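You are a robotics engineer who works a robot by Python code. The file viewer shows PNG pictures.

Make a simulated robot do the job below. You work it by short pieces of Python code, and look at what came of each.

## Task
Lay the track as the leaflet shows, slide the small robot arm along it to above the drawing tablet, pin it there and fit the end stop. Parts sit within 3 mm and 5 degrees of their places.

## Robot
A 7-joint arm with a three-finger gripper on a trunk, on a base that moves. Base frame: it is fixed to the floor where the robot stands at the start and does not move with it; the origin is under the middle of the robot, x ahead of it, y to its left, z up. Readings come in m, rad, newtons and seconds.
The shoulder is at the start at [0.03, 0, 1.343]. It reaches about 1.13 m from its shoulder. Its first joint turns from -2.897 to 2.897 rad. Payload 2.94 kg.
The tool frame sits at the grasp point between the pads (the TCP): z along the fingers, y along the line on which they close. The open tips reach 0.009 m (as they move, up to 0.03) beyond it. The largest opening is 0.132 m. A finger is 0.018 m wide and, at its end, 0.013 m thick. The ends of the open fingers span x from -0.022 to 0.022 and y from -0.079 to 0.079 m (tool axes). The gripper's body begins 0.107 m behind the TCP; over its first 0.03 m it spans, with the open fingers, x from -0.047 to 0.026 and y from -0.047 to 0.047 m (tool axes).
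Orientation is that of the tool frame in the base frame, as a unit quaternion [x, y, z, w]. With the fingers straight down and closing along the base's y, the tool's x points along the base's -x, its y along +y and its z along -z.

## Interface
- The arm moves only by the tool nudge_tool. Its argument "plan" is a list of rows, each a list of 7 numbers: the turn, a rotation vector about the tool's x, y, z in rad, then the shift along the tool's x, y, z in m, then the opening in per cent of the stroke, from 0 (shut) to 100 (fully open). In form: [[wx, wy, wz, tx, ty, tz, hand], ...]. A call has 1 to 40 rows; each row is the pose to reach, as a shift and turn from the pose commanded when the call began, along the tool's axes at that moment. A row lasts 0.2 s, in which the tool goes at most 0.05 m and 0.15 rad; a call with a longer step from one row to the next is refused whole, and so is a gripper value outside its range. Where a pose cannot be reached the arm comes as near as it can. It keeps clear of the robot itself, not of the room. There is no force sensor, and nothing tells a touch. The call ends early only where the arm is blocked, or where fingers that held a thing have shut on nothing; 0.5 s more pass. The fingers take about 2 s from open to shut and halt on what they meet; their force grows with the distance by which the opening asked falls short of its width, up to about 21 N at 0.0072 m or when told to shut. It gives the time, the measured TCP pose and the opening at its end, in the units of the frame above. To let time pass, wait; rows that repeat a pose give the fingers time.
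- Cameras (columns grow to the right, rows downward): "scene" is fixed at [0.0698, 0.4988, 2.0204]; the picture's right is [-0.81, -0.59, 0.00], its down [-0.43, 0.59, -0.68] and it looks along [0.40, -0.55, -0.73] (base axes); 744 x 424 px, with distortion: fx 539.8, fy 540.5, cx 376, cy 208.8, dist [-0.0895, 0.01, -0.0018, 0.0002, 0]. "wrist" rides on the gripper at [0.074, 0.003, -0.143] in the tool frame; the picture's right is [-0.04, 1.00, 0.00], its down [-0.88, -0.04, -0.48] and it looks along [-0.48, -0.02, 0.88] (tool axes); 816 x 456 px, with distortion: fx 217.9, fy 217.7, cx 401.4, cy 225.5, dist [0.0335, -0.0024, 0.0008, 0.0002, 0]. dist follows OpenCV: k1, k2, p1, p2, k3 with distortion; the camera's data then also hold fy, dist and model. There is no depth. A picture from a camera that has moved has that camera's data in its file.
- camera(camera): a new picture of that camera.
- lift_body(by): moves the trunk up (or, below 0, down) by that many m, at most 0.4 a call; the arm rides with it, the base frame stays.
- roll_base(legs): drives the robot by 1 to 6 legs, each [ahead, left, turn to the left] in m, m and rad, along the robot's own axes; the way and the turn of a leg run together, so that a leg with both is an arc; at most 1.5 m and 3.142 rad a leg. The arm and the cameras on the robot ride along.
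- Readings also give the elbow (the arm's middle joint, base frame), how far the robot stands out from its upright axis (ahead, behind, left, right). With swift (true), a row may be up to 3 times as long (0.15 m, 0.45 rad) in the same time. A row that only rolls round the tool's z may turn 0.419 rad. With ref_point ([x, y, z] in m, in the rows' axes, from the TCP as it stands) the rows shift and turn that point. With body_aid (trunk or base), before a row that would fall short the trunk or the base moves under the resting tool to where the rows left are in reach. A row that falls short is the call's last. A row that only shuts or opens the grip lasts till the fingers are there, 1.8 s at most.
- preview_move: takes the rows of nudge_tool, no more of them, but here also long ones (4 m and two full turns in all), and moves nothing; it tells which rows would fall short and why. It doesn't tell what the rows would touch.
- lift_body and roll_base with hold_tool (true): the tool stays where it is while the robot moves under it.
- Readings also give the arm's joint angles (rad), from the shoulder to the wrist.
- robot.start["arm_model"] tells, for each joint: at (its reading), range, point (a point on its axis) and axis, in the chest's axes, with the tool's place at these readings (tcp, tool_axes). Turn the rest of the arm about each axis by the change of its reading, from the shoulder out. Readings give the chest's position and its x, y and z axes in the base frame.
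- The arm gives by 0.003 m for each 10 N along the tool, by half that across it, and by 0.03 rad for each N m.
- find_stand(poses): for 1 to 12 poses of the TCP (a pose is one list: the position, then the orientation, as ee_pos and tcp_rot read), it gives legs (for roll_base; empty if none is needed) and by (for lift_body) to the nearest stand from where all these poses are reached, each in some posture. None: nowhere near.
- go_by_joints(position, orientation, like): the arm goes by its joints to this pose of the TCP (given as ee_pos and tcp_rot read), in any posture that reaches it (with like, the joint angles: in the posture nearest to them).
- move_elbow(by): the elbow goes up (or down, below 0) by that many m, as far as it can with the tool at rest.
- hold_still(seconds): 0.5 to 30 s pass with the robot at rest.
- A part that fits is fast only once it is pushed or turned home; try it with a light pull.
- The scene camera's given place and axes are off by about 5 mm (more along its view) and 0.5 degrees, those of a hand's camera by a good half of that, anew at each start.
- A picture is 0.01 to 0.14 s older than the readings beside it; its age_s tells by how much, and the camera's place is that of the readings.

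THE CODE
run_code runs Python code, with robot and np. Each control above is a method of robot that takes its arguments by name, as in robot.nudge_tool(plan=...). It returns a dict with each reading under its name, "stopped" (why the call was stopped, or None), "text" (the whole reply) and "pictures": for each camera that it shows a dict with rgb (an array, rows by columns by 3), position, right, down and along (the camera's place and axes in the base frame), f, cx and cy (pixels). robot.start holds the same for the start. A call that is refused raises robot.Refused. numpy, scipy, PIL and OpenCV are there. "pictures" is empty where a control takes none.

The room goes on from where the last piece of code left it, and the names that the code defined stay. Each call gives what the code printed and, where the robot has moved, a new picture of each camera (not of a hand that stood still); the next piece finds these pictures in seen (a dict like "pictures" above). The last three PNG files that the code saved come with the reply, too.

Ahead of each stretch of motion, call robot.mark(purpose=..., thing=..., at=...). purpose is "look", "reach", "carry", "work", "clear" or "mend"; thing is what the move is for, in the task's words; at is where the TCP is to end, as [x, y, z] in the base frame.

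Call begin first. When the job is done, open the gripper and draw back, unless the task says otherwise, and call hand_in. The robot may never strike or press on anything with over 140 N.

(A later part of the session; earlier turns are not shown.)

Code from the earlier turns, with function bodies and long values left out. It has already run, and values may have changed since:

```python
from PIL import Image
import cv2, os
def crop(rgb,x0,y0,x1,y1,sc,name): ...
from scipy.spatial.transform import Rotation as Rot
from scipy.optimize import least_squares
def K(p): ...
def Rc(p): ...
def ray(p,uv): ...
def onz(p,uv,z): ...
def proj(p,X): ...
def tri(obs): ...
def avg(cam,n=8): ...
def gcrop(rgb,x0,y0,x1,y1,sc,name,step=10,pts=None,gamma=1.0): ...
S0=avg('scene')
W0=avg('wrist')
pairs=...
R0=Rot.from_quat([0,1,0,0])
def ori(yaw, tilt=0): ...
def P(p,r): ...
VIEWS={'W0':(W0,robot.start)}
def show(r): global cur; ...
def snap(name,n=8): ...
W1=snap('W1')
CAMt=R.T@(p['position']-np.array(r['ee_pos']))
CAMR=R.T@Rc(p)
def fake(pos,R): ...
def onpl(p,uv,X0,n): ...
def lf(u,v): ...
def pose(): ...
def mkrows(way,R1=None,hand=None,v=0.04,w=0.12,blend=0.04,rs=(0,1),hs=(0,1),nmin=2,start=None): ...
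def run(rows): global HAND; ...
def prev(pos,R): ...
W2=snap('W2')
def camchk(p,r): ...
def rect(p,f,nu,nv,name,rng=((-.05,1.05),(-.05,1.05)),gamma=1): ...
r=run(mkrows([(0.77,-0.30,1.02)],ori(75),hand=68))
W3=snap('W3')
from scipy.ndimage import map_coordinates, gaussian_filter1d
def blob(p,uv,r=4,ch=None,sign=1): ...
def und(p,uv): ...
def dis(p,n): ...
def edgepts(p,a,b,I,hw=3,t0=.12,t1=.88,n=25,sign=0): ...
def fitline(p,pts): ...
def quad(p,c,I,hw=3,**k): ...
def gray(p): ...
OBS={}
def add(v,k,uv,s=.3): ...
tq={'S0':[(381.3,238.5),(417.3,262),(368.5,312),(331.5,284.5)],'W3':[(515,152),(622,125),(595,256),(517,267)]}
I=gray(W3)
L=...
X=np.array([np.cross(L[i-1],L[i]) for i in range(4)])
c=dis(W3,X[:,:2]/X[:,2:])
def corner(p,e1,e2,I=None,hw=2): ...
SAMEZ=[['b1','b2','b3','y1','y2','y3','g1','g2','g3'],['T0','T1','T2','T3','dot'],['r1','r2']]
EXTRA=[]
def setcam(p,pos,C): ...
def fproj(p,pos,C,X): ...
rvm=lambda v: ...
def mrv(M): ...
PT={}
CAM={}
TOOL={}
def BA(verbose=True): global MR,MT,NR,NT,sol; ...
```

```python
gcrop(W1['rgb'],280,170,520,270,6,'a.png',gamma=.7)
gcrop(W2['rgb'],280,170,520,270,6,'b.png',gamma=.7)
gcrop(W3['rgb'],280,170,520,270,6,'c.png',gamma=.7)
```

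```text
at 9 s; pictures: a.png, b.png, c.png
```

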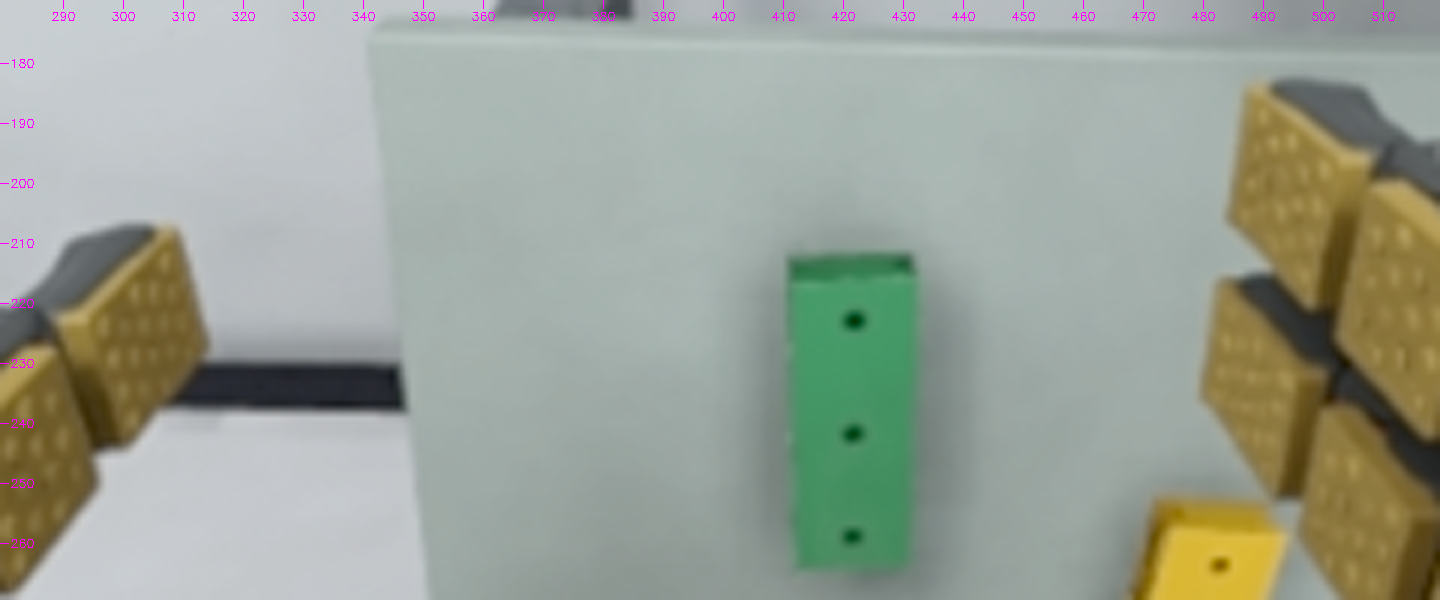

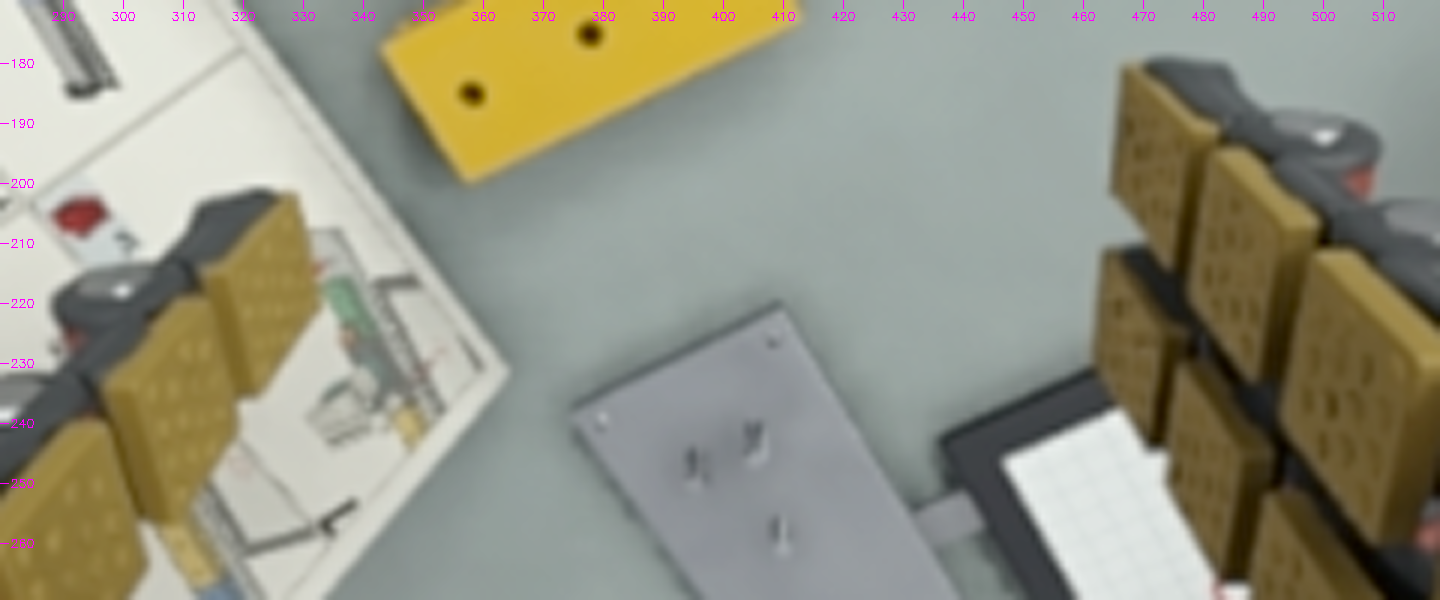

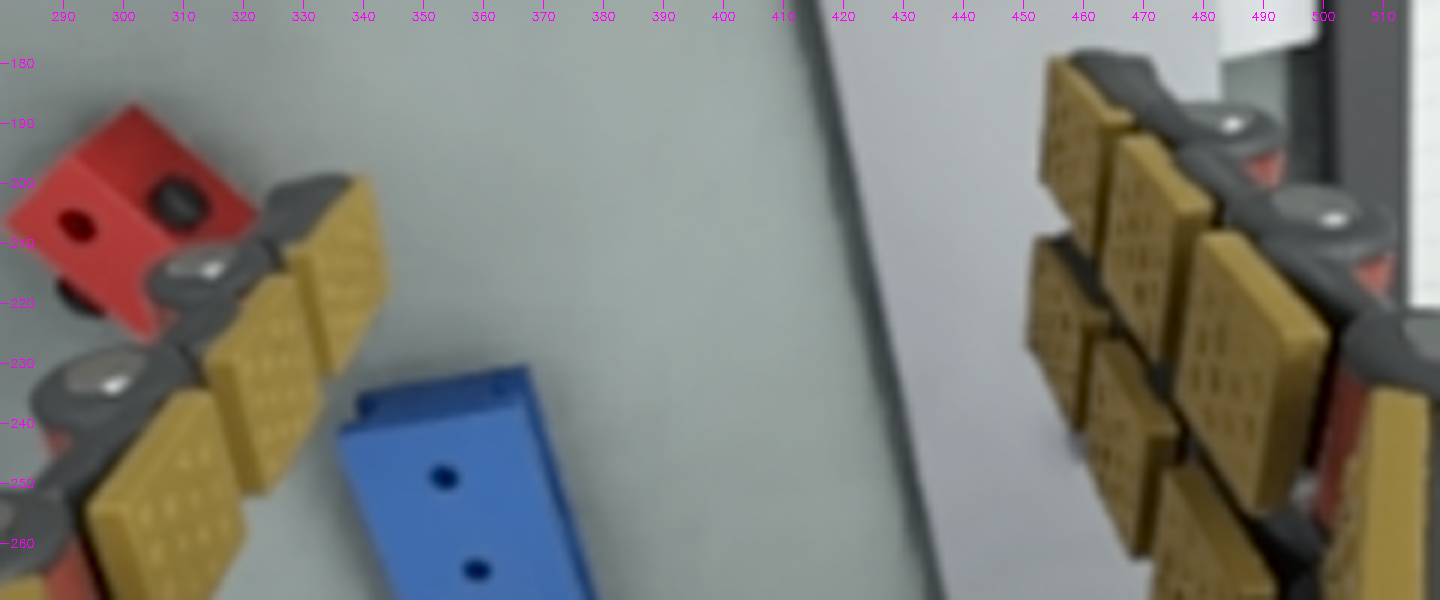

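```python
def TC(p=None):
    return setcam(W1 if p is None else p,MT,MR)   # camera in tool frame
FT={0.132:([(309,207.3),(314.5,227.8)],[(487,183.5),(484,206),(482.3,216.3),(479.5,235.8)]),
0.1078:([(329,201.7),(333,220.7)],[(466.7,180.2),(464.6,201.8),(463.3,211.6),(461.4,229.8)]),
0.0911:([(341.2,198.7),(344.3,217.3)],[(454.2,179),(452.6,199.8),(451.8,209.3),(450.3,227)])}
def fit_tips(w,a,b):
    def f(x):
        z,dx,dy,hw=x
        X=np.array([[hw,-w/2,z],[-hw,-w/2,z],[.013+hw,w/2,z],[.013-hw,w/2,z],[-.013+hw,w/2,z],[-.013-hw,w/2,z]])+[dx,dy,0]
        return (proj(TC(),X)-np.array(a+b)).ravel()
    s=least_squares(f,[.01,0,0,.009]); return s.x,np.abs(s.fun).max()
for w,(a,b) in FT.items(): print(w,fit_tips(w,a,b))
def chroma(p,c):
    A=p['rgb'].astype(float)
    return {'b':A[...,2]-A[...,0],'y':A[...,0]-A[...,2],'g':A[...,1]-A[...,0],'r':A[...,0]-A[...,1]}[c]
c=quad(W3,[(336,241),(366,236),(380.5,284),(353,287.7)],chroma(W3,'b'),2); X=onz(CAM['W3'],c,PT['b1'][2]); print(c,X,np.linalg.norm(X-np.roll(X,1,0),axis=1),X.mean(0))
c2=quad(W2,[(343,177),(401,147),(413,173),(357.7,200)],chroma(W2,'y'),3); X2=onz(CAM['W2'],c2,PT['b1'][2]); print(np.linalg.norm(X2-np.roll(X2,1,0),axis=1),X2.mean(0))
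def zof(p,uv,xy):
    s=least_squares(lambda z:proj(p,[xy[0],xy[1],z[0]])-uv,[.86]); return s.x[0],s.fun
print(zof(CAM['W3'],(367.5,230.5),X[1]),zof(CAM['W3'],(339,235),X[0]))
```

```text
0.132 (array([ 0.0086,  0.0002, -0.0001,  0.0088]), np.float64(0.38448456435571643))
0.1078 (array([0.0185, 0.0003, 0.    , 0.0086]), np.float64(0.564633906415537))
0.0911 (array([0.0238, 0.0003, 0.0001, 0.0086]), np.float64(0.6131716456052061))
[[334.789  241.7799]
 [366.6713 237.1388]
 [381.6068 284.0474]
 [353.2976 288.1644]] [[ 0.9035 -0.2197  0.8703]
 [ 0.8524 -0.2126  0.8703]
 [ 0.8631 -0.1137  0.8703]
 [ 0.9148 -0.1199  0.8703]] [0.1004 0.0516 0.0995 0.052 ] [ 0.8835 -0.1665  0.8703]
[0.0522 0.1208 0.0515 0.1207] [ 0.6514 -0.4901  0.8703]
(np.float64(0.8501323148672763), array([0.8841, 0.2364])) (np.float64(0.8483884001204188), array([-0.6703, -0.3334]))
at 9 s; pictures: none, as the robot has not moved
```

```python
robot.mark(purpose='reach',thing='blue track piece',at=[0.8845,-0.166,0.925])
r=run(mkrows([(0.8845,-0.166,0.96),(0.8845,-0.166,0.925)],ori(83.5),hand=56,blend=.05,rs=(0,.8),hs=(0,.7)))
W4=snap('W4'); S4=avg('scene',4); camchk(W4,r)
def guess(v):
    p,r=VIEWS[v]; R=Rc(p)@NR.T; t=p['position']-R@NT
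    return setcam(p,t+R@MT,R@MR)
g=guess('W4'); ks=list(PT); uv=proj(g,[PT[k] for k in ks]); print(dict(zip(ks,uv.round(1).tolist())))
gcrop(W4['rgb'],300,30,816,340,2.7,'a.png',20,pts=uv[np.abs(uv).max(1)<1000])
```

```text
t 11.8 stopped None pos [0.8834, -0.166, 0.9267] ypr [83.27 -0.07  0.25] w 0.0744 q [-0.038, 0.913, 0.4, 1.152, 0.002, 0.674, -1.412]
[ 0.0755  0.0033 -0.1423] [ 0.0008 -0.0043 -0.0018]
{'T0': [775.5, -28.4], 'T1': [1005.3, -61.8], 'T2': [771.7, 226.8], 'T3': [637.8, 236.7], 'b1': [398.5, 224.7], 'b2': [396.7, 195.6], 'b3': [394.7, 162.1], 'dot': [772.0, 129.4], 'g1': [132855.8, -210144.9], 'g2': [142162.9, -265073.4], 'g3': [155241.3, -354786.8], 'r1': [294.8, 20.1], 'r2': [322.0, 60.6], 'y1': [-22086.8, 36200.0], 'y2': [-11985.5, 24728.4], 'y3': [-6116.2, 17152.5]}
at 12 s; pictures: scene, wrist, a.png
```

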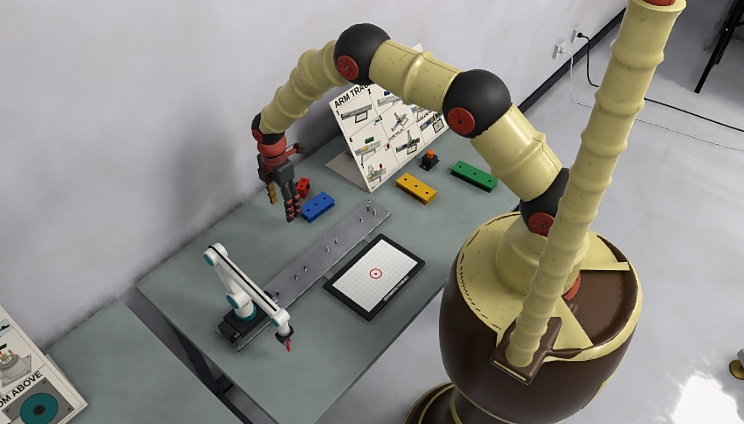

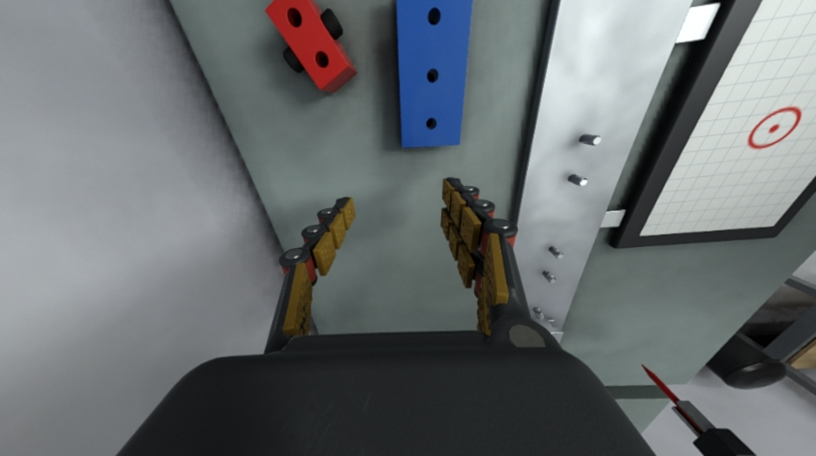

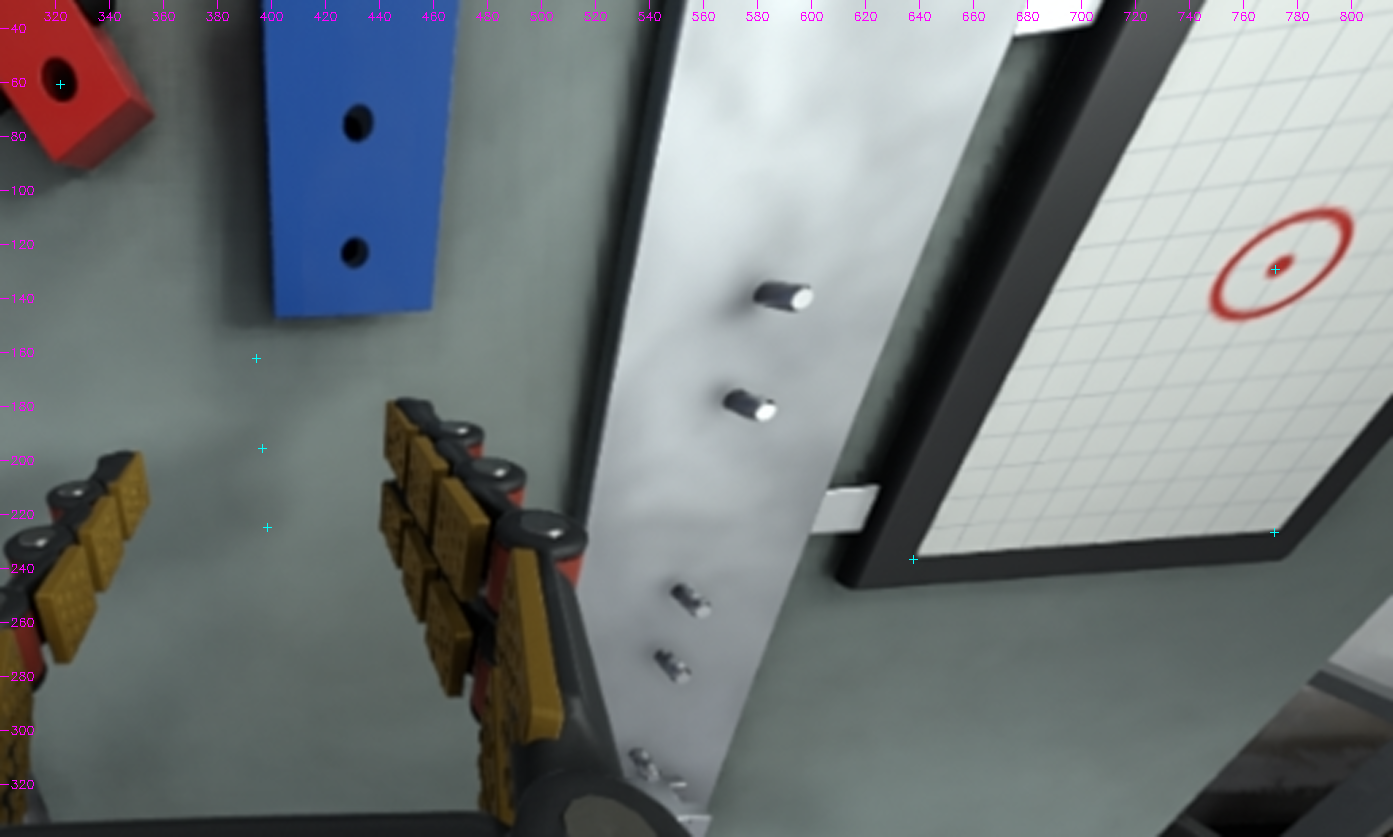

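```python
Sn=avg('scene',6); Wn=avg('wrist',4)
def norm(a): a=a.astype(float); return a/a[250:400,100:420].mean((0,1))*120
d=np.abs(norm(Sn['rgb'])-norm(S0['rgb'])).max(2); Image.fromarray(np.clip(d*4,0,255).astype(np.uint8)).resize((1488,848)).save('a.png')
def ell(p,uv,r,I,sign=1,n=48,lo=.4,hi=1.7):
    """edge points on rays from uv; returns ellipse centre and the points"""
    c=np.array(uv,float)
    for it in range(3):
        pts=[]
        for a in np.linspace(0,2*np.pi,n,endpoint=False):
            ss=np.arange(r*lo,r*hi,.1); X=c+ss[:,None]*[np.cos(a),np.sin(a)]
            g=sign*gaussian_filter1d(map_coordinates(I,[X[:,1],X[:,0]],order=1,mode='nearest'),5,order=1,mode='nearest'); k=g.argmax(); w=np.clip(g-.6*g[k],0,None)*(np.abs(ss-ss[k])<1.5)+1e-12
            pts.append((X*w[:,None]).sum(0)/w.sum())
        pts=np.array(pts,np.float32); e=cv2.fitEllipse(pts)
        for j in range(2):
            t=np.radians(e[2]); q=(pts-e[0])@np.array([[np.cos(t),-np.sin(t)],[np.sin(t),np.cos(t)]]); er=np.abs(np.hypot(q[:,0]/e[1][0]*2,q[:,1]/e[1][1]*2)-1); m=er<max(2.5*np.median(er),.03); e=cv2.fitEllipse(pts[m])
        c=np.array(e[0])
    return c,pts[m]
I=W4['rgb'][...,2].astype(float)
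for k,uv,r_ in [('B1',(431,123),5.5),('B2',(432,75),6.5),('B3',(434,16),7.5)]:
    c,pts=ell(W4,uv,r_,I); add('W4',k,c); X=onz(g,pts,.8703); print(k,c,ell(Wn,uv,r_,Wn['rgb'][...,2].astype(float))[0],X.mean(0),2*np.linalg.norm(X-onz(g,c,.8703),axis=1).mean())
    u=proj(CAM['S0'],onz(g,c,.8703)); b=blob(Sn,u,3); print(u,b); add('S0',k,b)
I=W4['rgb'][...,0].astype(float)
for k,uv,r_ in [('r1',(294,17),8),('r2',(321.5,59),7.5)]:
    c,pts=ell(W4,uv,r_,I); add('W4',k,c); X=onz(g,pts,.8843); print(k,c,2*np.linalg.norm(X-onz(g,c,.8843),axis=1).mean())
add('W3','r1',blob(W3,(292.3,207),4.5))
add('W4','dot',blob(W4,(773.5,128),7,1))
add('W4','T3',corner(W4,((639,235.5),(773,226)),((639,235.5),(690,135))))
add('W4','T2',corner(W4,((639,235.5),(773,226)),((773,226),(813,179))))
SAMEZ[0]+=['B1','B2','B3']
BA()
gcrop(W4['rgb'],520,120,620,340,6,'b.png')
```

```text
B1 [430.9905 123.1949] [430.9915 123.1901] [ 0.8456 -0.2238  0.8703] 0.008138407772360452
[308.0454 209.682 ] [307.5479 209.8276]
B2 [432.2583  75.1249] [432.2538  75.127 ] [ 0.8419 -0.2556  0.8703] 0.008198213052577742
[316.3504 203.7325] [315.9178 203.8734]
B3 [433.7872  15.9099] [433.7826  15.9126] [ 0.8381 -0.2875  0.8703] 0.00829021767846553
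[324.4496 197.9061] [324.0451 197.9188]
r1 [294.0946  17.02  ] 0.008563688256096666
r2 [321.4217  59.0105] 0.008538352656185228
cost 12.9 mount [-0.001   0.0042 -0.0008 -0.0028  0.0022 -0.0004] sd [0.0016 0.0017 0.0029 0.0018 0.0021 0.0027] scene [-0.0021 -0.002  -0.0046 -0.008  -0.0049 -0.0068]
S0 19 rms 0.1 max r2 0.26 
W0 8 rms 0.13 max T1 0.24 [-0.0001  0.0002  0.0003  0.0009 -0.0007 -0.002 ]
W1 10 rms 0.13 max T1 0.24 [ 0.0009  0.0001 -0.0003 -0.001   0.0001  0.0005]
W2 13 rms 0.12 max T3 0.29 [-0.0006 -0.0002  0.0001 -0.0003  0.0002  0.0012]
W3 9 rms 0.1 max dot 0.17 [ 0.0003 -0.0002  0.0003 -0.0002 -0.0017 -0.0015]
W4 8 rms 0.04 max dot 0.07 [-0.0001 -0.0007 -0.0006  0.0017  0.0005  0.0001]
B1 [ 0.845  -0.2223  0.8716] [0.0016 0.0016 0.0032]
B2 [ 0.8412 -0.2541  0.8716] [0.0016 0.0016 0.0032]
B3 [ 0.8374 -0.2859  0.8716] [0.0016 0.0016 0.0032]
T0 [ 0.6186 -0.2709  0.8596] [0.0012 0.0012 0.0031]
T1 [ 0.4935 -0.2631  0.8595] [0.0011 0.0011 0.0031]
T2 [ 0.5058 -0.0629  0.8596] [0.0011 0.0011 0.0031]
T3 [ 0.6311 -0.0707  0.8596] [0.0012 0.0012 0.0031]
b1 [ 0.8868 -0.1342  0.8716] [0.0018 0.0017 0.0032]
b2 [ 0.8831 -0.166   0.8716] [0.0018 0.0017 0.0032]
b3 [ 0.8796 -0.1975  0.8716] [0.0018 0.0017 0.0032]
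dot [ 0.562  -0.1669  0.8595] [0.0011 0.0011 0.0031]
g1 [ 0.4845 -0.6406  0.8716] [0.0016 0.0016 0.0032]
g2 [ 0.5364 -0.6407  0.8716] [0.0016 0.0016 0.0032]
g3 [ 0.5884 -0.6407  0.8716] [0.0017 0.0017 0.0032]
r1 [ 0.925  -0.2952  0.8856] [0.0019 0.0018 0.0032]
r2 [ 0.9155 -0.2734  0.8856] [0.0019 0.0018 0.0032]
y1 [ 0.6092 -0.484   0.8716] [0.0015 0.0014 0.0032]
y2 [ 0.6511 -0.4886  0.8716] [0.0016 0.0015 0.0032]
y3 [ 0.6928 -0.4932  0.8716] [0.0017 0.0016 0.0032]
at 12 s; pictures: a.png, b.png
```

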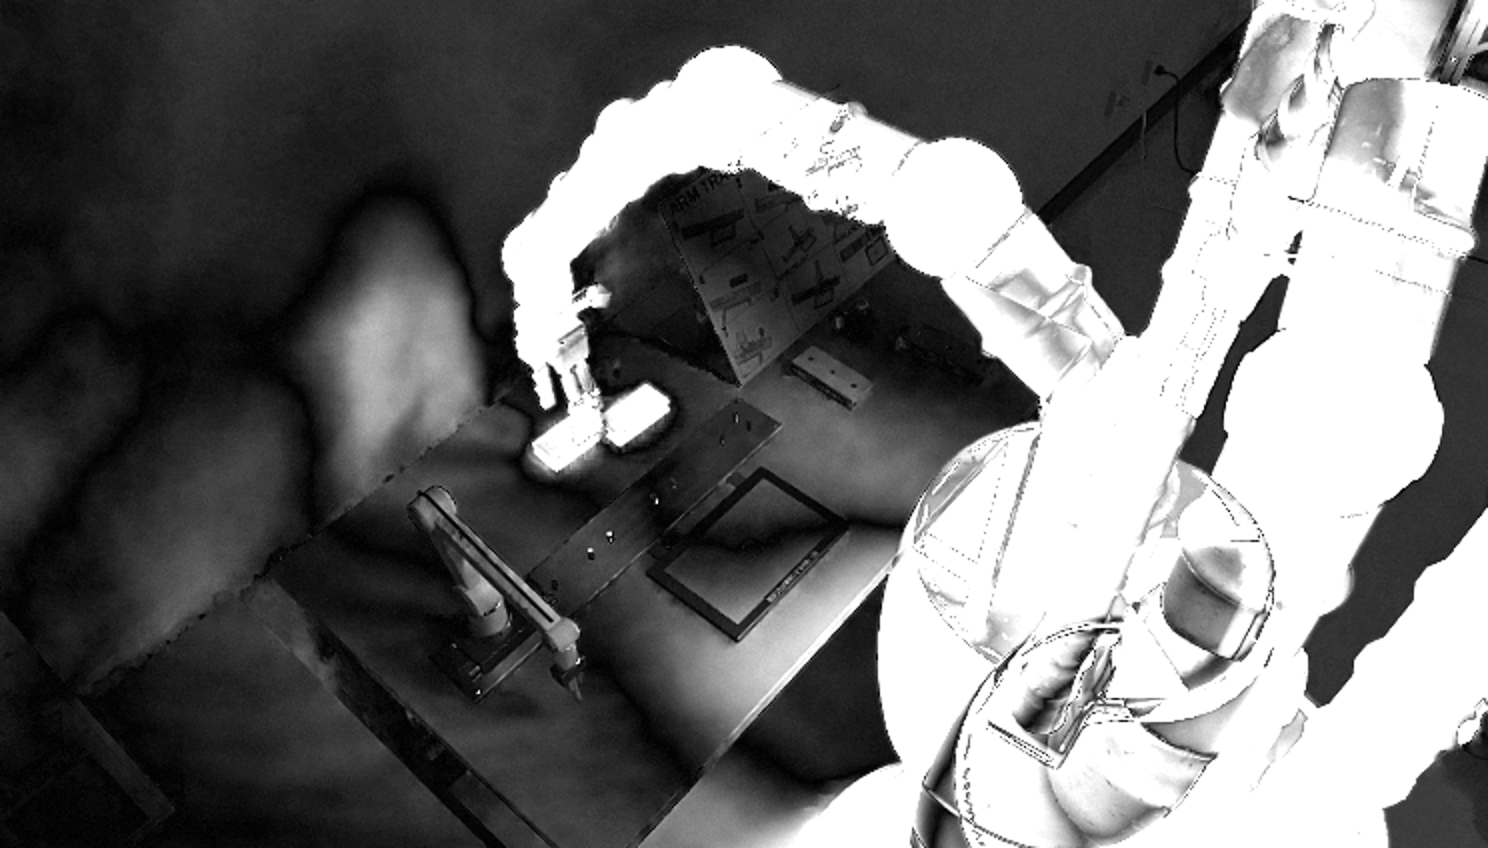

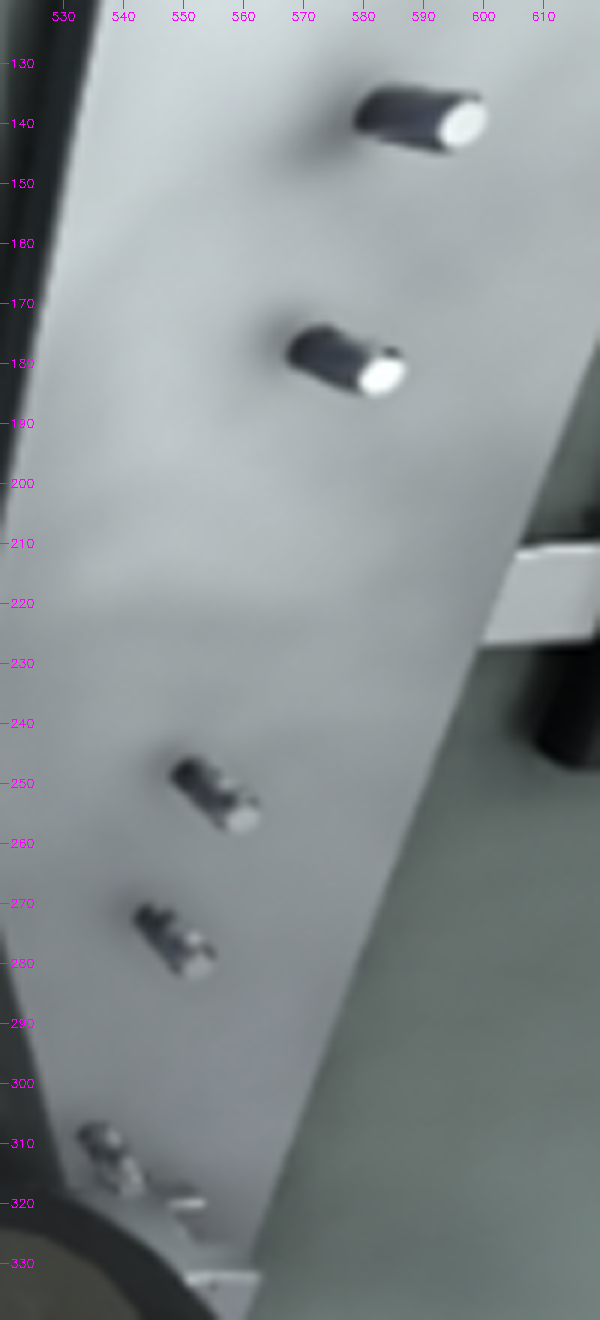

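```python
FX=np.array([[.0087,-.066,.009],[-.0087,-.066,.009],[.0217,.066,.009],[.0043,.066,.009],[-.0043,.066,.009],[-.0217,.066,.009]]); FU=np.array(FT[0.132][0]+FT[0.132][1])
def BA(verbose=True):
    global MT,MR,NT,NR,sol
    vs=[v for v in VIEWS]; ks=sorted({k for (v,k) in OBS}); ks=[k for k in ks if k in PT or sum(1 for (v,kk) in OBS if kk==k)>=2]
    pic=lambda v:S0 if v[0]=='S' else VIEWS[v][0]
    X0=np.array([PT[k] if k in PT else tri([(pic(v),o[0]) for (v,kk),o in OBS.items() if kk==k])[0] for k in ks])
    by={v:[(ks.index(k),o[0],o[1],k) for (vv,k),o in OBS.items() if vv==v and k in ks] for v in ['S0']+vs}
    by={v:(np.array([a[0] for a in b],int),np.array([a[1] for a in b]),np.array([a[2] for a in b])[:,None],[a[3] for a in b]) for v,b in by.items()}
    rd={v:(np.array(VIEWS[v][1]['ee_pos']),Rot.from_quat(VIEWS[v][1]['tcp_rot']).as_matrix(),VIEWS[v][0]['position'],Rc(VIEWS[v][0])) for v in vs}; SR=Rc(S0)
    def unp(x):
        nt=CAMt+x[0:3]; nr=CAMR@rvm(x[3:6]); mt=nt+x[6:9]; mr=nr@rvm(x[9:12])
        cams={'S0':(S0['position']+x[12:15],SR@rvm(x[15:18]))}; tools={}
        for i,v in enumerate(vs):
            d=x[18+6*i:24+6*i]; t=rd[v][0]+d[:3]; R=rd[v][1]@rvm(d[3:]); tools[v]=(t,R); cams[v]=(t+R@mt,R@mr)
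        return nt,nr,mt,mr,cams,tools,X0+x[18+6*len(vs):].reshape(-1,3)
    def res(x):
        nt,nr,mt,mr,cams,tools,X=unp(x)
        o=[(nt-[.074,.003,-.143])/.0003,x[6:9]/.003,x[9:12]/.005,x[12:15]/.007,x[15:18]/.009,(fproj(W1,mt,mr,FX)-FU).ravel()/.7]
        for i,v in enumerate(vs):
            d=x[18+6*i:24+6*i]; t,R=tools[v]; k=3 if v=='W0' else 1
            o+=[d[:3]/(.0006*k),d[3:]/(.0018*k),(t+R@nt-rd[v][2])/(.0006*k),mrv(rd[v][3].T@R@nr)/(.0018*k)]
        for v,(ii,uv,sg,_) in by.items():
            if len(ii): o.append(((fproj(pic(v),*cams[v],X[ii])-uv)/sg).ravel())
        for g in SAMEZ:
            z=np.array([X[ks.index(k),2] for k in g if k in ks])
            if len(z)>1: o.append((z-z.mean())/.0001)
        D=dict(zip(ks,X))
        for f in EXTRA: o.append(np.atleast_1d(f(D)))
        return np.concatenate(o)
    sol=least_squares(res,np.zeros(18+6*len(vs)+3*len(ks)),x_scale=.001,loss='soft_l1',f_scale=2,ftol=1e-5)
    NT,NR,MT,MR,cams,tools,X=unp(sol.x); sd=np.sqrt(np.diag(np.linalg.pinv(sol.jac.T@sol.jac)))
    for v in cams: CAM[v]=setcam(pic(v),*cams[v])
    TOOL.update(tools); PT.update(dict(zip(ks,X)))
    print('cost',round(sol.cost,1),'mount',sol.x[6:12],'sd',sd[6:12])
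    for v,(ii,uv,sg,kk) in by.items():
        if len(ii):
            e=np.linalg.norm(fproj(pic(v),*cams[v],X[ii])-uv,axis=1)
            if verbose or e.max()>1 or v==vs[-1]: print(v,len(ii),'rms',np.sqrt((e**2).mean()).round(2),'max',kk[e.argmax()],e.max().round(2),'' if v=='S0' else sol.x[18+6*vs.index(v):24+6*vs.index(v)])
    if verbose:
        for i,k in enumerate(ks): print(k,X[i],sd[18+6*len(vs)+3*i:][:3])
for k,uv,s_ in [('P5',(596.7,140),.3),('P4',(583.2,182),.3),('P3',(559.7,255.8),.4),('P2',(552.2,279.8),.6),('P1',(541.5,317),1)]: add('W4',k,uv,s_)
for k,uv,s_ in [('P6',(449.3,160.3),.3),('E1',(435,126.3),.6),('E2',(455.2,121),.6),('P3',(466.7,285),.7),('P2',(468.8,299),.6),('P1',(472,321.8),.7)]: add('W3',k,uv,s_)
for k,uv,s_ in [('P6',(410,261.3),.6),('E1',(395.3,250.3),.7),('E2',(405.7,246),.7),('P5',(430,290.6),.6),('P4',(436,299.8),.7),('P3',(449.3,319),.7),('P2',(454.7,326.6),.6)]: add('W2',k,uv,s_)
for k,uv in dict(P1=(276.6,290.3),P2=(294.5,274.6),P3=(304.5,266.2),P4=(326.8,247.2),P5=(335.7,239),P6=(360.7,217.3),E1=(367.7,205.3),E2=(374,209.3)).items(): add('S0',k,uv,.6)
SAMEZ+=[['P%d'%i for i in range(1,7)],['E1','E2']]
def pins(D):
    Pp=np.array([D['P%d'%i][:2] for i in range(1,7)]); d=Pp[0]-Pp[5]; d/=np.linalg.norm(d); n=np.array([d[1],-d[0]]); s=Pp@d
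    e1,e2=D['E1'][:2],D['E2'][:2]; dist=lambda a,b:np.linalg.norm(D[a]-D[b])
    return np.r_[(Pp[1:5]-Pp[0])@n,((e1+e2)/2-Pp[0])@n,(e1-e2)@d,s[0]-s[1]-.064,s[2]-s[3]-.084,s[4]-s[5]-.104,(s[1]-s[2])-(s[3]-s[4]),dist('E1','E2')-dist('r1','r2'),
      dist('b1','b3')-.064,dist('B1','B3')-.064,dist('y1','y3')-.084,dist('g1','g3')-.104]/.0001
EXTRA=[pins]
BA()
print(onz(CAM['W4'],[(265,10),(322,91),(347,64),(305,0),(342,33),(284,55)],PT['r1'][2]))
print('pin base',zof(CAM['W4'],(583.5,138.5),PT['P5']),zof(CAM['W4'],(571.8,177.7),PT['P4']))
X=onz(CAM['W4'],(347,64),PT['r1'][2]); print('table',zof(CAM['W4'],(357,72),X))
```

```text
cost 20.5 mount [-0.0009  0.0032 -0.0001 -0.0041  0.0029 -0.0009] sd [0.0005 0.0004 0.0006 0.0015 0.0016 0.0018]
S0 27 rms 0.13 max P4 0.33 
W0 8 rms 0.15 max T1 0.28 [-0.0001  0.0003  0.0002  0.0007 -0.0003 -0.0022]
W1 10 rms 0.15 max T1 0.31 [ 0.001   0.0002 -0.0003 -0.0011  0.0001  0.0004]
W2 20 rms 0.23 max E2 0.61 [-0.0006 -0.0004  0.0001 -0.0003  0.0007  0.0012]
W3 15 rms 0.3 max P1 0.67 [ 0.0002 -0.0002  0.0004 -0.0002 -0.002  -0.0014]
W4 13 rms 0.2 max P2 0.53 [ 0.     -0.0006 -0.0007  0.0015  0.0001  0.0001]
B1 [ 0.846  -0.2221  0.8708] [0.0005 0.0006 0.0008]
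B2 [ 0.8422 -0.254   0.8708] [0.0005 0.0006 0.0008]
B3 [ 0.8385 -0.2857  0.8708] [0.0005 0.0005 0.0008]
E1 [ 0.7147 -0.3349  0.8768] [0.0005 0.0006 0.0014]
E2 [ 0.691  -0.3335  0.8768] [0.0005 0.0006 0.0014]
P1 [0.7253 0.033  0.872 ] [0.0007 0.0008 0.0008]
P2 [ 0.7214 -0.0308  0.872 ] [0.0006 0.0008 0.0008]
P3 [ 0.7192 -0.0665  0.872 ] [0.0006 0.0006 0.0008]
P4 [ 0.7141 -0.1504  0.872 ] [0.0005 0.0006 0.0008]
P5 [ 0.7119 -0.1861  0.872 ] [0.0005 0.0005 0.0008]
P6 [ 0.7056 -0.2899  0.872 ] [0.0005 0.0005 0.0008]
T0 [ 0.6193 -0.2708  0.8589] [0.0005 0.0006 0.0009]
T1 [ 0.4941 -0.2631  0.8588] [0.0007 0.0006 0.0009]
T2 [ 0.5061 -0.0627  0.8589] [0.0007 0.0007 0.0009]
T3 [ 0.6316 -0.0704  0.8589] [0.0006 0.0007 0.0009]
b1 [ 0.8877 -0.1336  0.8708] [0.0007 0.0007 0.0008]
b2 [ 0.8841 -0.1656  0.8708] [0.0007 0.0008 0.0008]
b3 [ 0.8805 -0.1972  0.8708] [0.0007 0.0007 0.0008]
dot [ 0.5627 -0.1668  0.8588] [0.0006 0.0006 0.0009]
g1 [ 0.4854 -0.6411  0.8708] [0.0007 0.0006 0.0008]
g2 [ 0.5374 -0.6411  0.8708] [0.0007 0.0006 0.0008]
g3 [ 0.5894 -0.6411  0.8708] [0.0007 0.0006 0.0008]
r1 [ 0.9261 -0.295   0.8848] [0.0006 0.0006 0.001 ]
r2 [ 0.9166 -0.2732  0.8848] [0.0006 0.0006 0.001 ]
y1 [ 0.6102 -0.4843  0.8708] [0.0006 0.0006 0.0008]
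y2 [ 0.652  -0.4889  0.8708] [0.0007 0.0006 0.0008]
y3 [ 0.6937 -0.4934  0.8708] [0.0006 0.0006 0.0008]
[[ 0.9421 -0.3004  0.8848]
 [ 0.9224 -0.256   0.8848]
 [ 0.9005 -0.2681  0.8848]
 [ 0.9166 -0.3011  0.8848]
 [ 0.8991 -0.2837  0.8848]
 [ 0.9402 -0.2787  0.8848]]
pin base (np.float64(0.857571442043117), array([ 0.0989, -0.5951])) (np.float64(0.8575905045075543), array([ 0.1714, -0.4228]))
table (np.float64(0.8451203770320949), array([ 0.0859, -0.1099]))
at 12 s; pictures: none, as the robot has not moved
```

```python
def pose():
    v=list(VIEWS)[-1]
    if VIEWS[v][1]['time_s']==cur['time_s'] and v in TOOL: return TOOL[v][0].copy(),Rot.from_matrix(TOOL[v][1])
    return np.array(cur['ee_pos'],float),Rot.from_quat(cur['tcp_rot'])
robot.mark(purpose='reach',thing='blue track piece',at=[0.8422,-0.254,0.91])
r=run(mkrows([(0.8422,-0.254,0.926),(0.8422,-0.254,0.91)],ori(83.3),hand=50,blend=.02,v=.03))
W5=snap('W5'); camchk(W5,r)
def findholes(v,keys,ch,rad=.0042,cam=None,doadd=True):
    g=guess(v) if cam is None else cam; p=VIEWS[v][0]; I=p['rgb'][...,ch].astype(float)
    for k in keys:
        uv=proj(g,PT[k]); r_=np.mean([np.linalg.norm(proj(g,PT[k]+d)-uv) for d in ([rad,0,0],[0,rad,0])])
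        c,_=ell(p,blob(p,uv,r_*1.5,ch),r_,I); print(k,uv.round(1),c.round(1))
        if doadd: add(v,k,c)
findholes('W5',['B1','B2','B3'],2)
def overlay(v,name='a.png',box=(0,0,816,345),sc=1.9,extra=None,gamma=1):
    g=CAM[v] if v in CAM else guess(v); ks=list(PT); X=np.array([PT[k] for k in ks]); uv=proj(g,X); c=(X-g['position'])@Rc(g)
    m=(uv[:,0]>0)&(uv[:,0]<816)&(uv[:,1]>0)&(uv[:,1]<456)&(np.hypot(c[:,0],c[:,1])<2.5*c[:,2])
    print({k:u.round(1).tolist() for k,u,mm in zip(ks,uv,m) if mm})
    gcrop(VIEWS[v][0]['rgb'],*box,sc,name,20,pts=uv[m],gamma=gamma)
overlay('W5',box=(250,60,816,345),sc=2.6)
```

```text
t 14.3 stopped None pos [0.8411, -0.2548, 0.9086] ypr [83.68  0.31 -0.18] w 0.0666 q [0.093, 0.846, 0.469, 1.253, -0.007, 0.564, -1.539]
[ 0.0742  0.0037 -0.1435] [-0.0026 -0.0048  0.0017]
B1 [397.8 232.2] [398.1 232.7]
B2 [396.2 201.2] [396.6 202. ]
B3 [394.2 165.1] [394.9 165.8]
{'T0': [670.0, 134.5], 'T2': [705.7, 304.9], 'T3': [589.7, 309.5], 'b1': [374.9, 301.9], 'b2': [372.0, 280.9], 'b3': [368.7, 257.3], 'dot': [690.3, 236.1], 'r1': [279.5, 174.6], 'r2': [302.1, 199.1], 'B1': [397.8, 232.2], 'B2': [396.2, 201.2], 'B3': [394.2, 165.1], 'E1': [573.8, 56.6], 'E2': [615.0, 50.7], 'P1': [509.7, 373.3], 'P2': [515.9, 345.2], 'P3': [520.0, 327.0], 'P4': [532.3, 274.3], 'P5': [539.1, 246.1], 'P6': [568.2, 130.8]}
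at 14 s; pictures: scene, wrist, a.png
```

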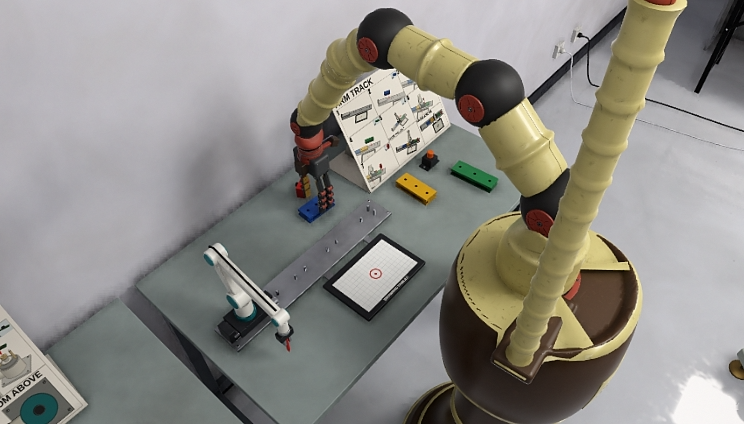

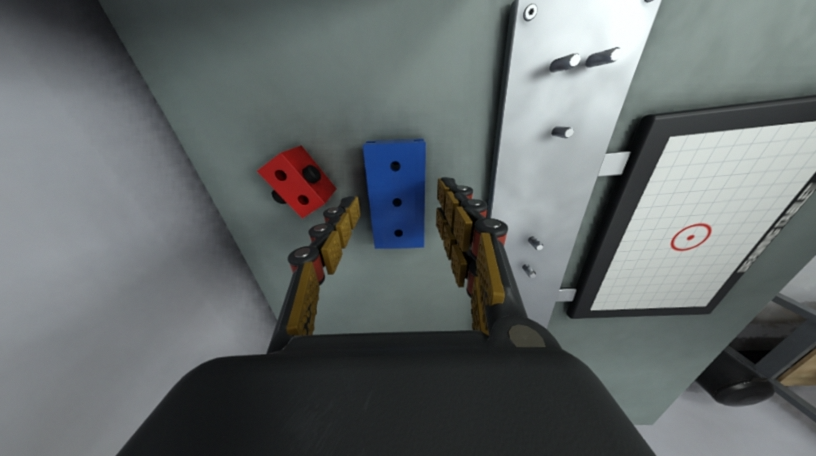

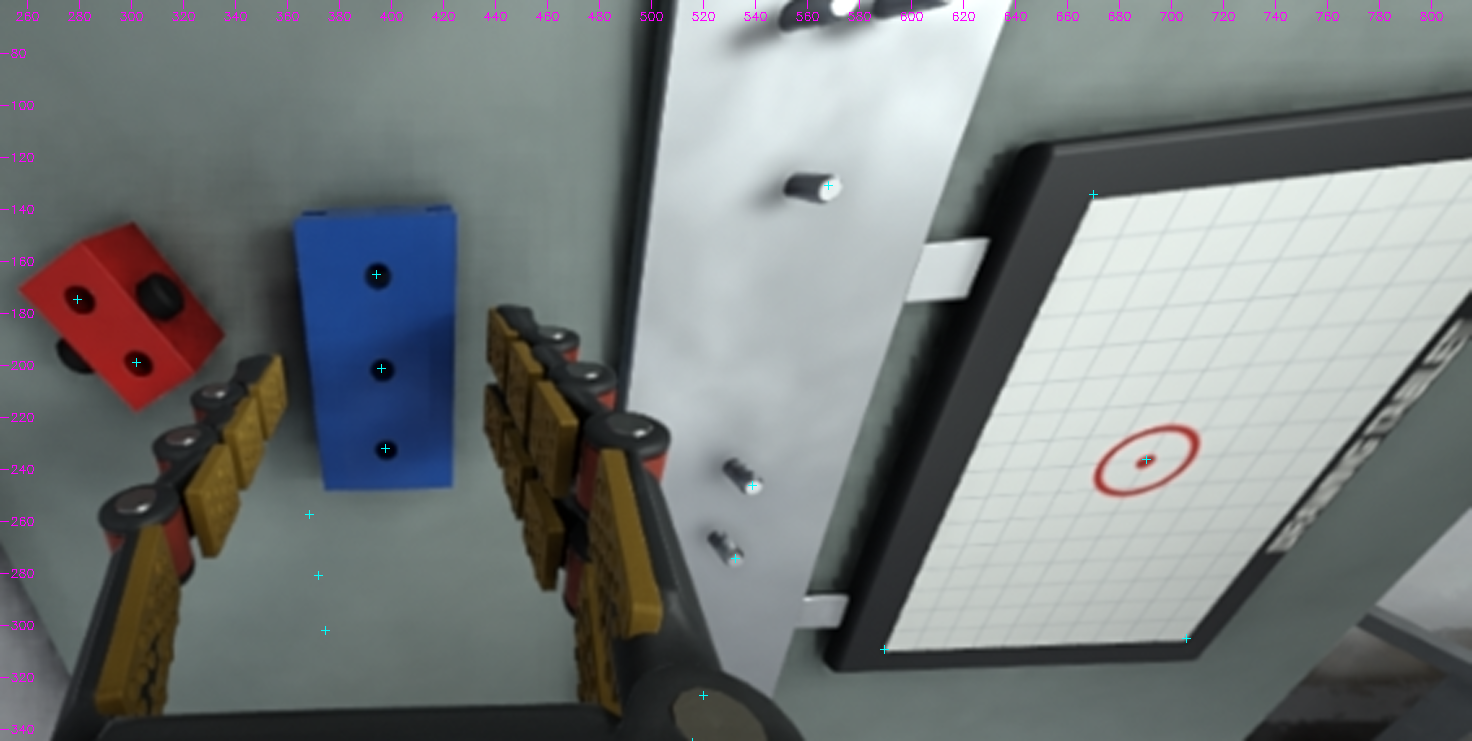

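```python
findholes('W5',['r1','r2'],0)
add('W5','dot',blob(W5,(690.3,236.5),5,1))
add('W5','T0',corner(W5,((670,136),(812,121)),((670,136),(590,309.5))))
add('W5','T3',corner(W5,((590,309.5),(706,305)),((670,136),(590,309.5))))
add('W5','T2',corner(W5,((590,309.5),(706,305)),((706,305),(812,176))))
g=guess('W5')
add('W3','s1',blob(W3,(409.8,104.5),2.3)); add('W3','s2',blob(W3,(470.3,87),2.3)); add('W5','s1',blob(W5,(531,11.5),4.5))
gcrop(W5['rgb'],515,0,645,150,8,'a.png',pts=[OBS['W5','s1'][0]])
gcrop(W5['rgb'],510,225,570,290,12,'b.png',5)
```

```text
r1 [279.5 174.6] [280.2 174.9]
r2 [302.1 199.1] [302.8 199.4]
at 14 s; pictures: a.png, b.png
```

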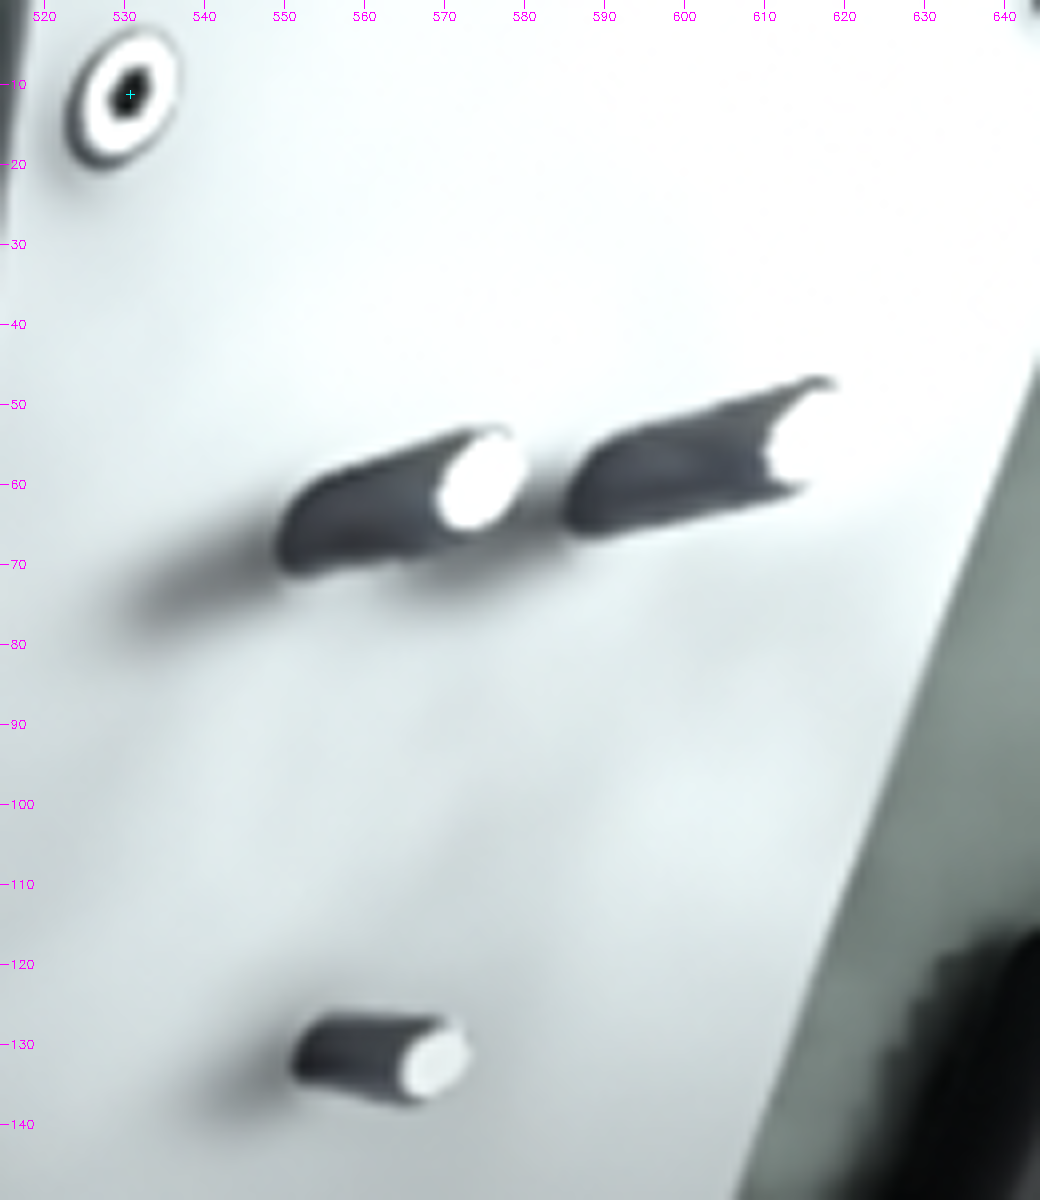

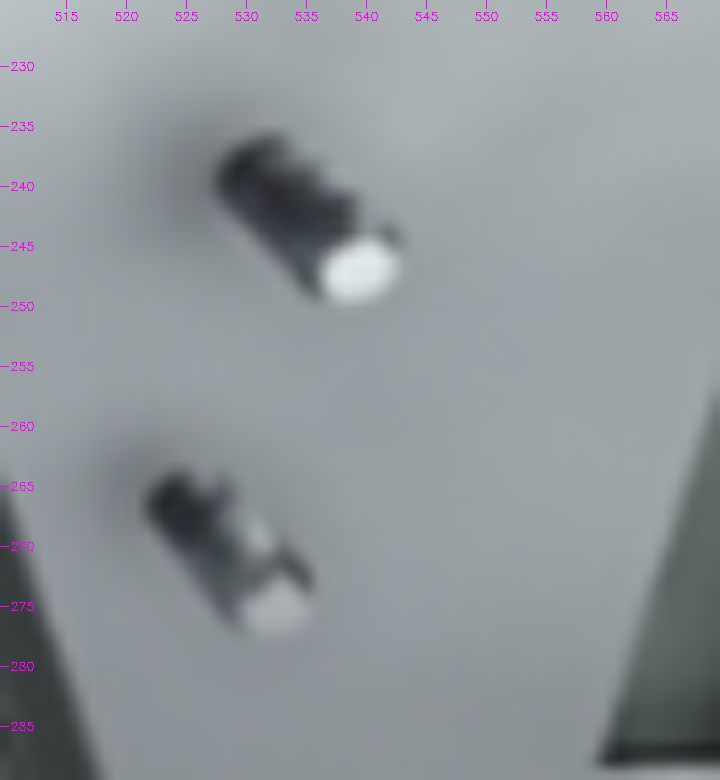

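```python
for k,uv,s_ in [('E1',(574.7,59.6),.3),('E2',(616.5,54),.6),('P6',(568.8,132.2),.3),('P5',(539.4,247),.3),('P4',(532.4,275.2),.4)]: add('W5',k,uv,s_)
BA(False); print({k:PT[k] for k in PT if k[0] in 'PEBs'}); print(pose()[0],(pose()[1]*R0.inv()).as_euler('ZYX',degrees=True))
d=PT['B1']-PT['B3']; yawB=np.degrees(np.arctan2(d[1],d[0])); tgt=[*PT['B2'][:2],PT['B2'][2]+0.0125]; print(yawB,tgt)
def grip(h): return [[0,0,0,0,0,0,float(h)]]
robot.mark(purpose='reach',thing='blue track piece',at=[float(a) for a in tgt])
rows=mkrows([tgt],ori(yawB),v=.012); rows.append(rows[-1][:6]+[28.])
r=run(rows)
W6=snap('W6'); camchk(W6,r)
overlay('W6',box=(300,120,520,300),sc=6)
```

```text
cost 25.7 mount [-0.0009  0.0032 -0.     -0.0039  0.0033 -0.0016] sd [0.0004 0.0004 0.0006 0.0014 0.0015 0.0017]
W5 15 rms 0.18 max E2 0.61 [ 0.     -0.0003  0.0005  0.0007 -0.0006  0.0012]
{'B1': array([ 0.846 , -0.222 ,  0.8706]), 'B2': array([ 0.8421, -0.2538,  0.8707]), 'B3': array([ 0.8384, -0.2856,  0.8706]), 'E1': array([ 0.7146, -0.3342,  0.8771]), 'E2': array([ 0.6907, -0.3327,  0.8771]), 'P1': array([0.7251, 0.0332, 0.8719]), 'P2': array([ 0.7212, -0.0306,  0.8718]), 'P3': array([ 0.719 , -0.0663,  0.8719]), 'P4': array([ 0.7139, -0.1502,  0.8719]), 'P5': array([ 0.7117, -0.1859,  0.8719]), 'P6': array([ 0.7053, -0.2897,  0.8719]), 's1': array([ 0.7368, -0.3653,  0.8598])}
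[ 0.8411 -0.2551  0.9091] [83.61    0.2785 -0.2186]
83.21095605885588 [np.float64(0.8421282495454684), np.float64(-0.2538222936972915), np.float64(0.883152404304994)]
t 16.6 stopped None pos [0.8429, -0.2544, 0.8814] ypr [83.1  -0.15  0.17] w 0.0495 q [0.093, 0.904, 0.468, 1.211, 0.009, 0.555, -1.545]
[ 0.0735  0.0042 -0.143 ] [-0.0016 -0.0025 -0.0021]
{'T0': [715.9, 135.2], 'T2': [738.3, 321.5], 'T3': [609.6, 326.5], 'b1': [373.4, 321.6], 'b2': [369.9, 299.7], 'b3': [365.8, 274.8], 'dot': [728.7, 248.7], 'r1': [258.8, 185.3], 'r2': [286.9, 213.0], 'B1': [398.4, 247.3], 'B2': [396.4, 213.4], 'B3': [393.9, 172.7], 'E1': [614.0, 42.7], 'E2': [665.8, 34.6], 'P1': [520.2, 393.1], 'P2': [528.0, 365.0], 'P3': [533.3, 346.5], 'P4': [549.3, 291.7], 'P5': [558.3, 261.6], 'P6': [599.6, 131.8]}
at 17 s; pictures: scene, wrist, a.png
```

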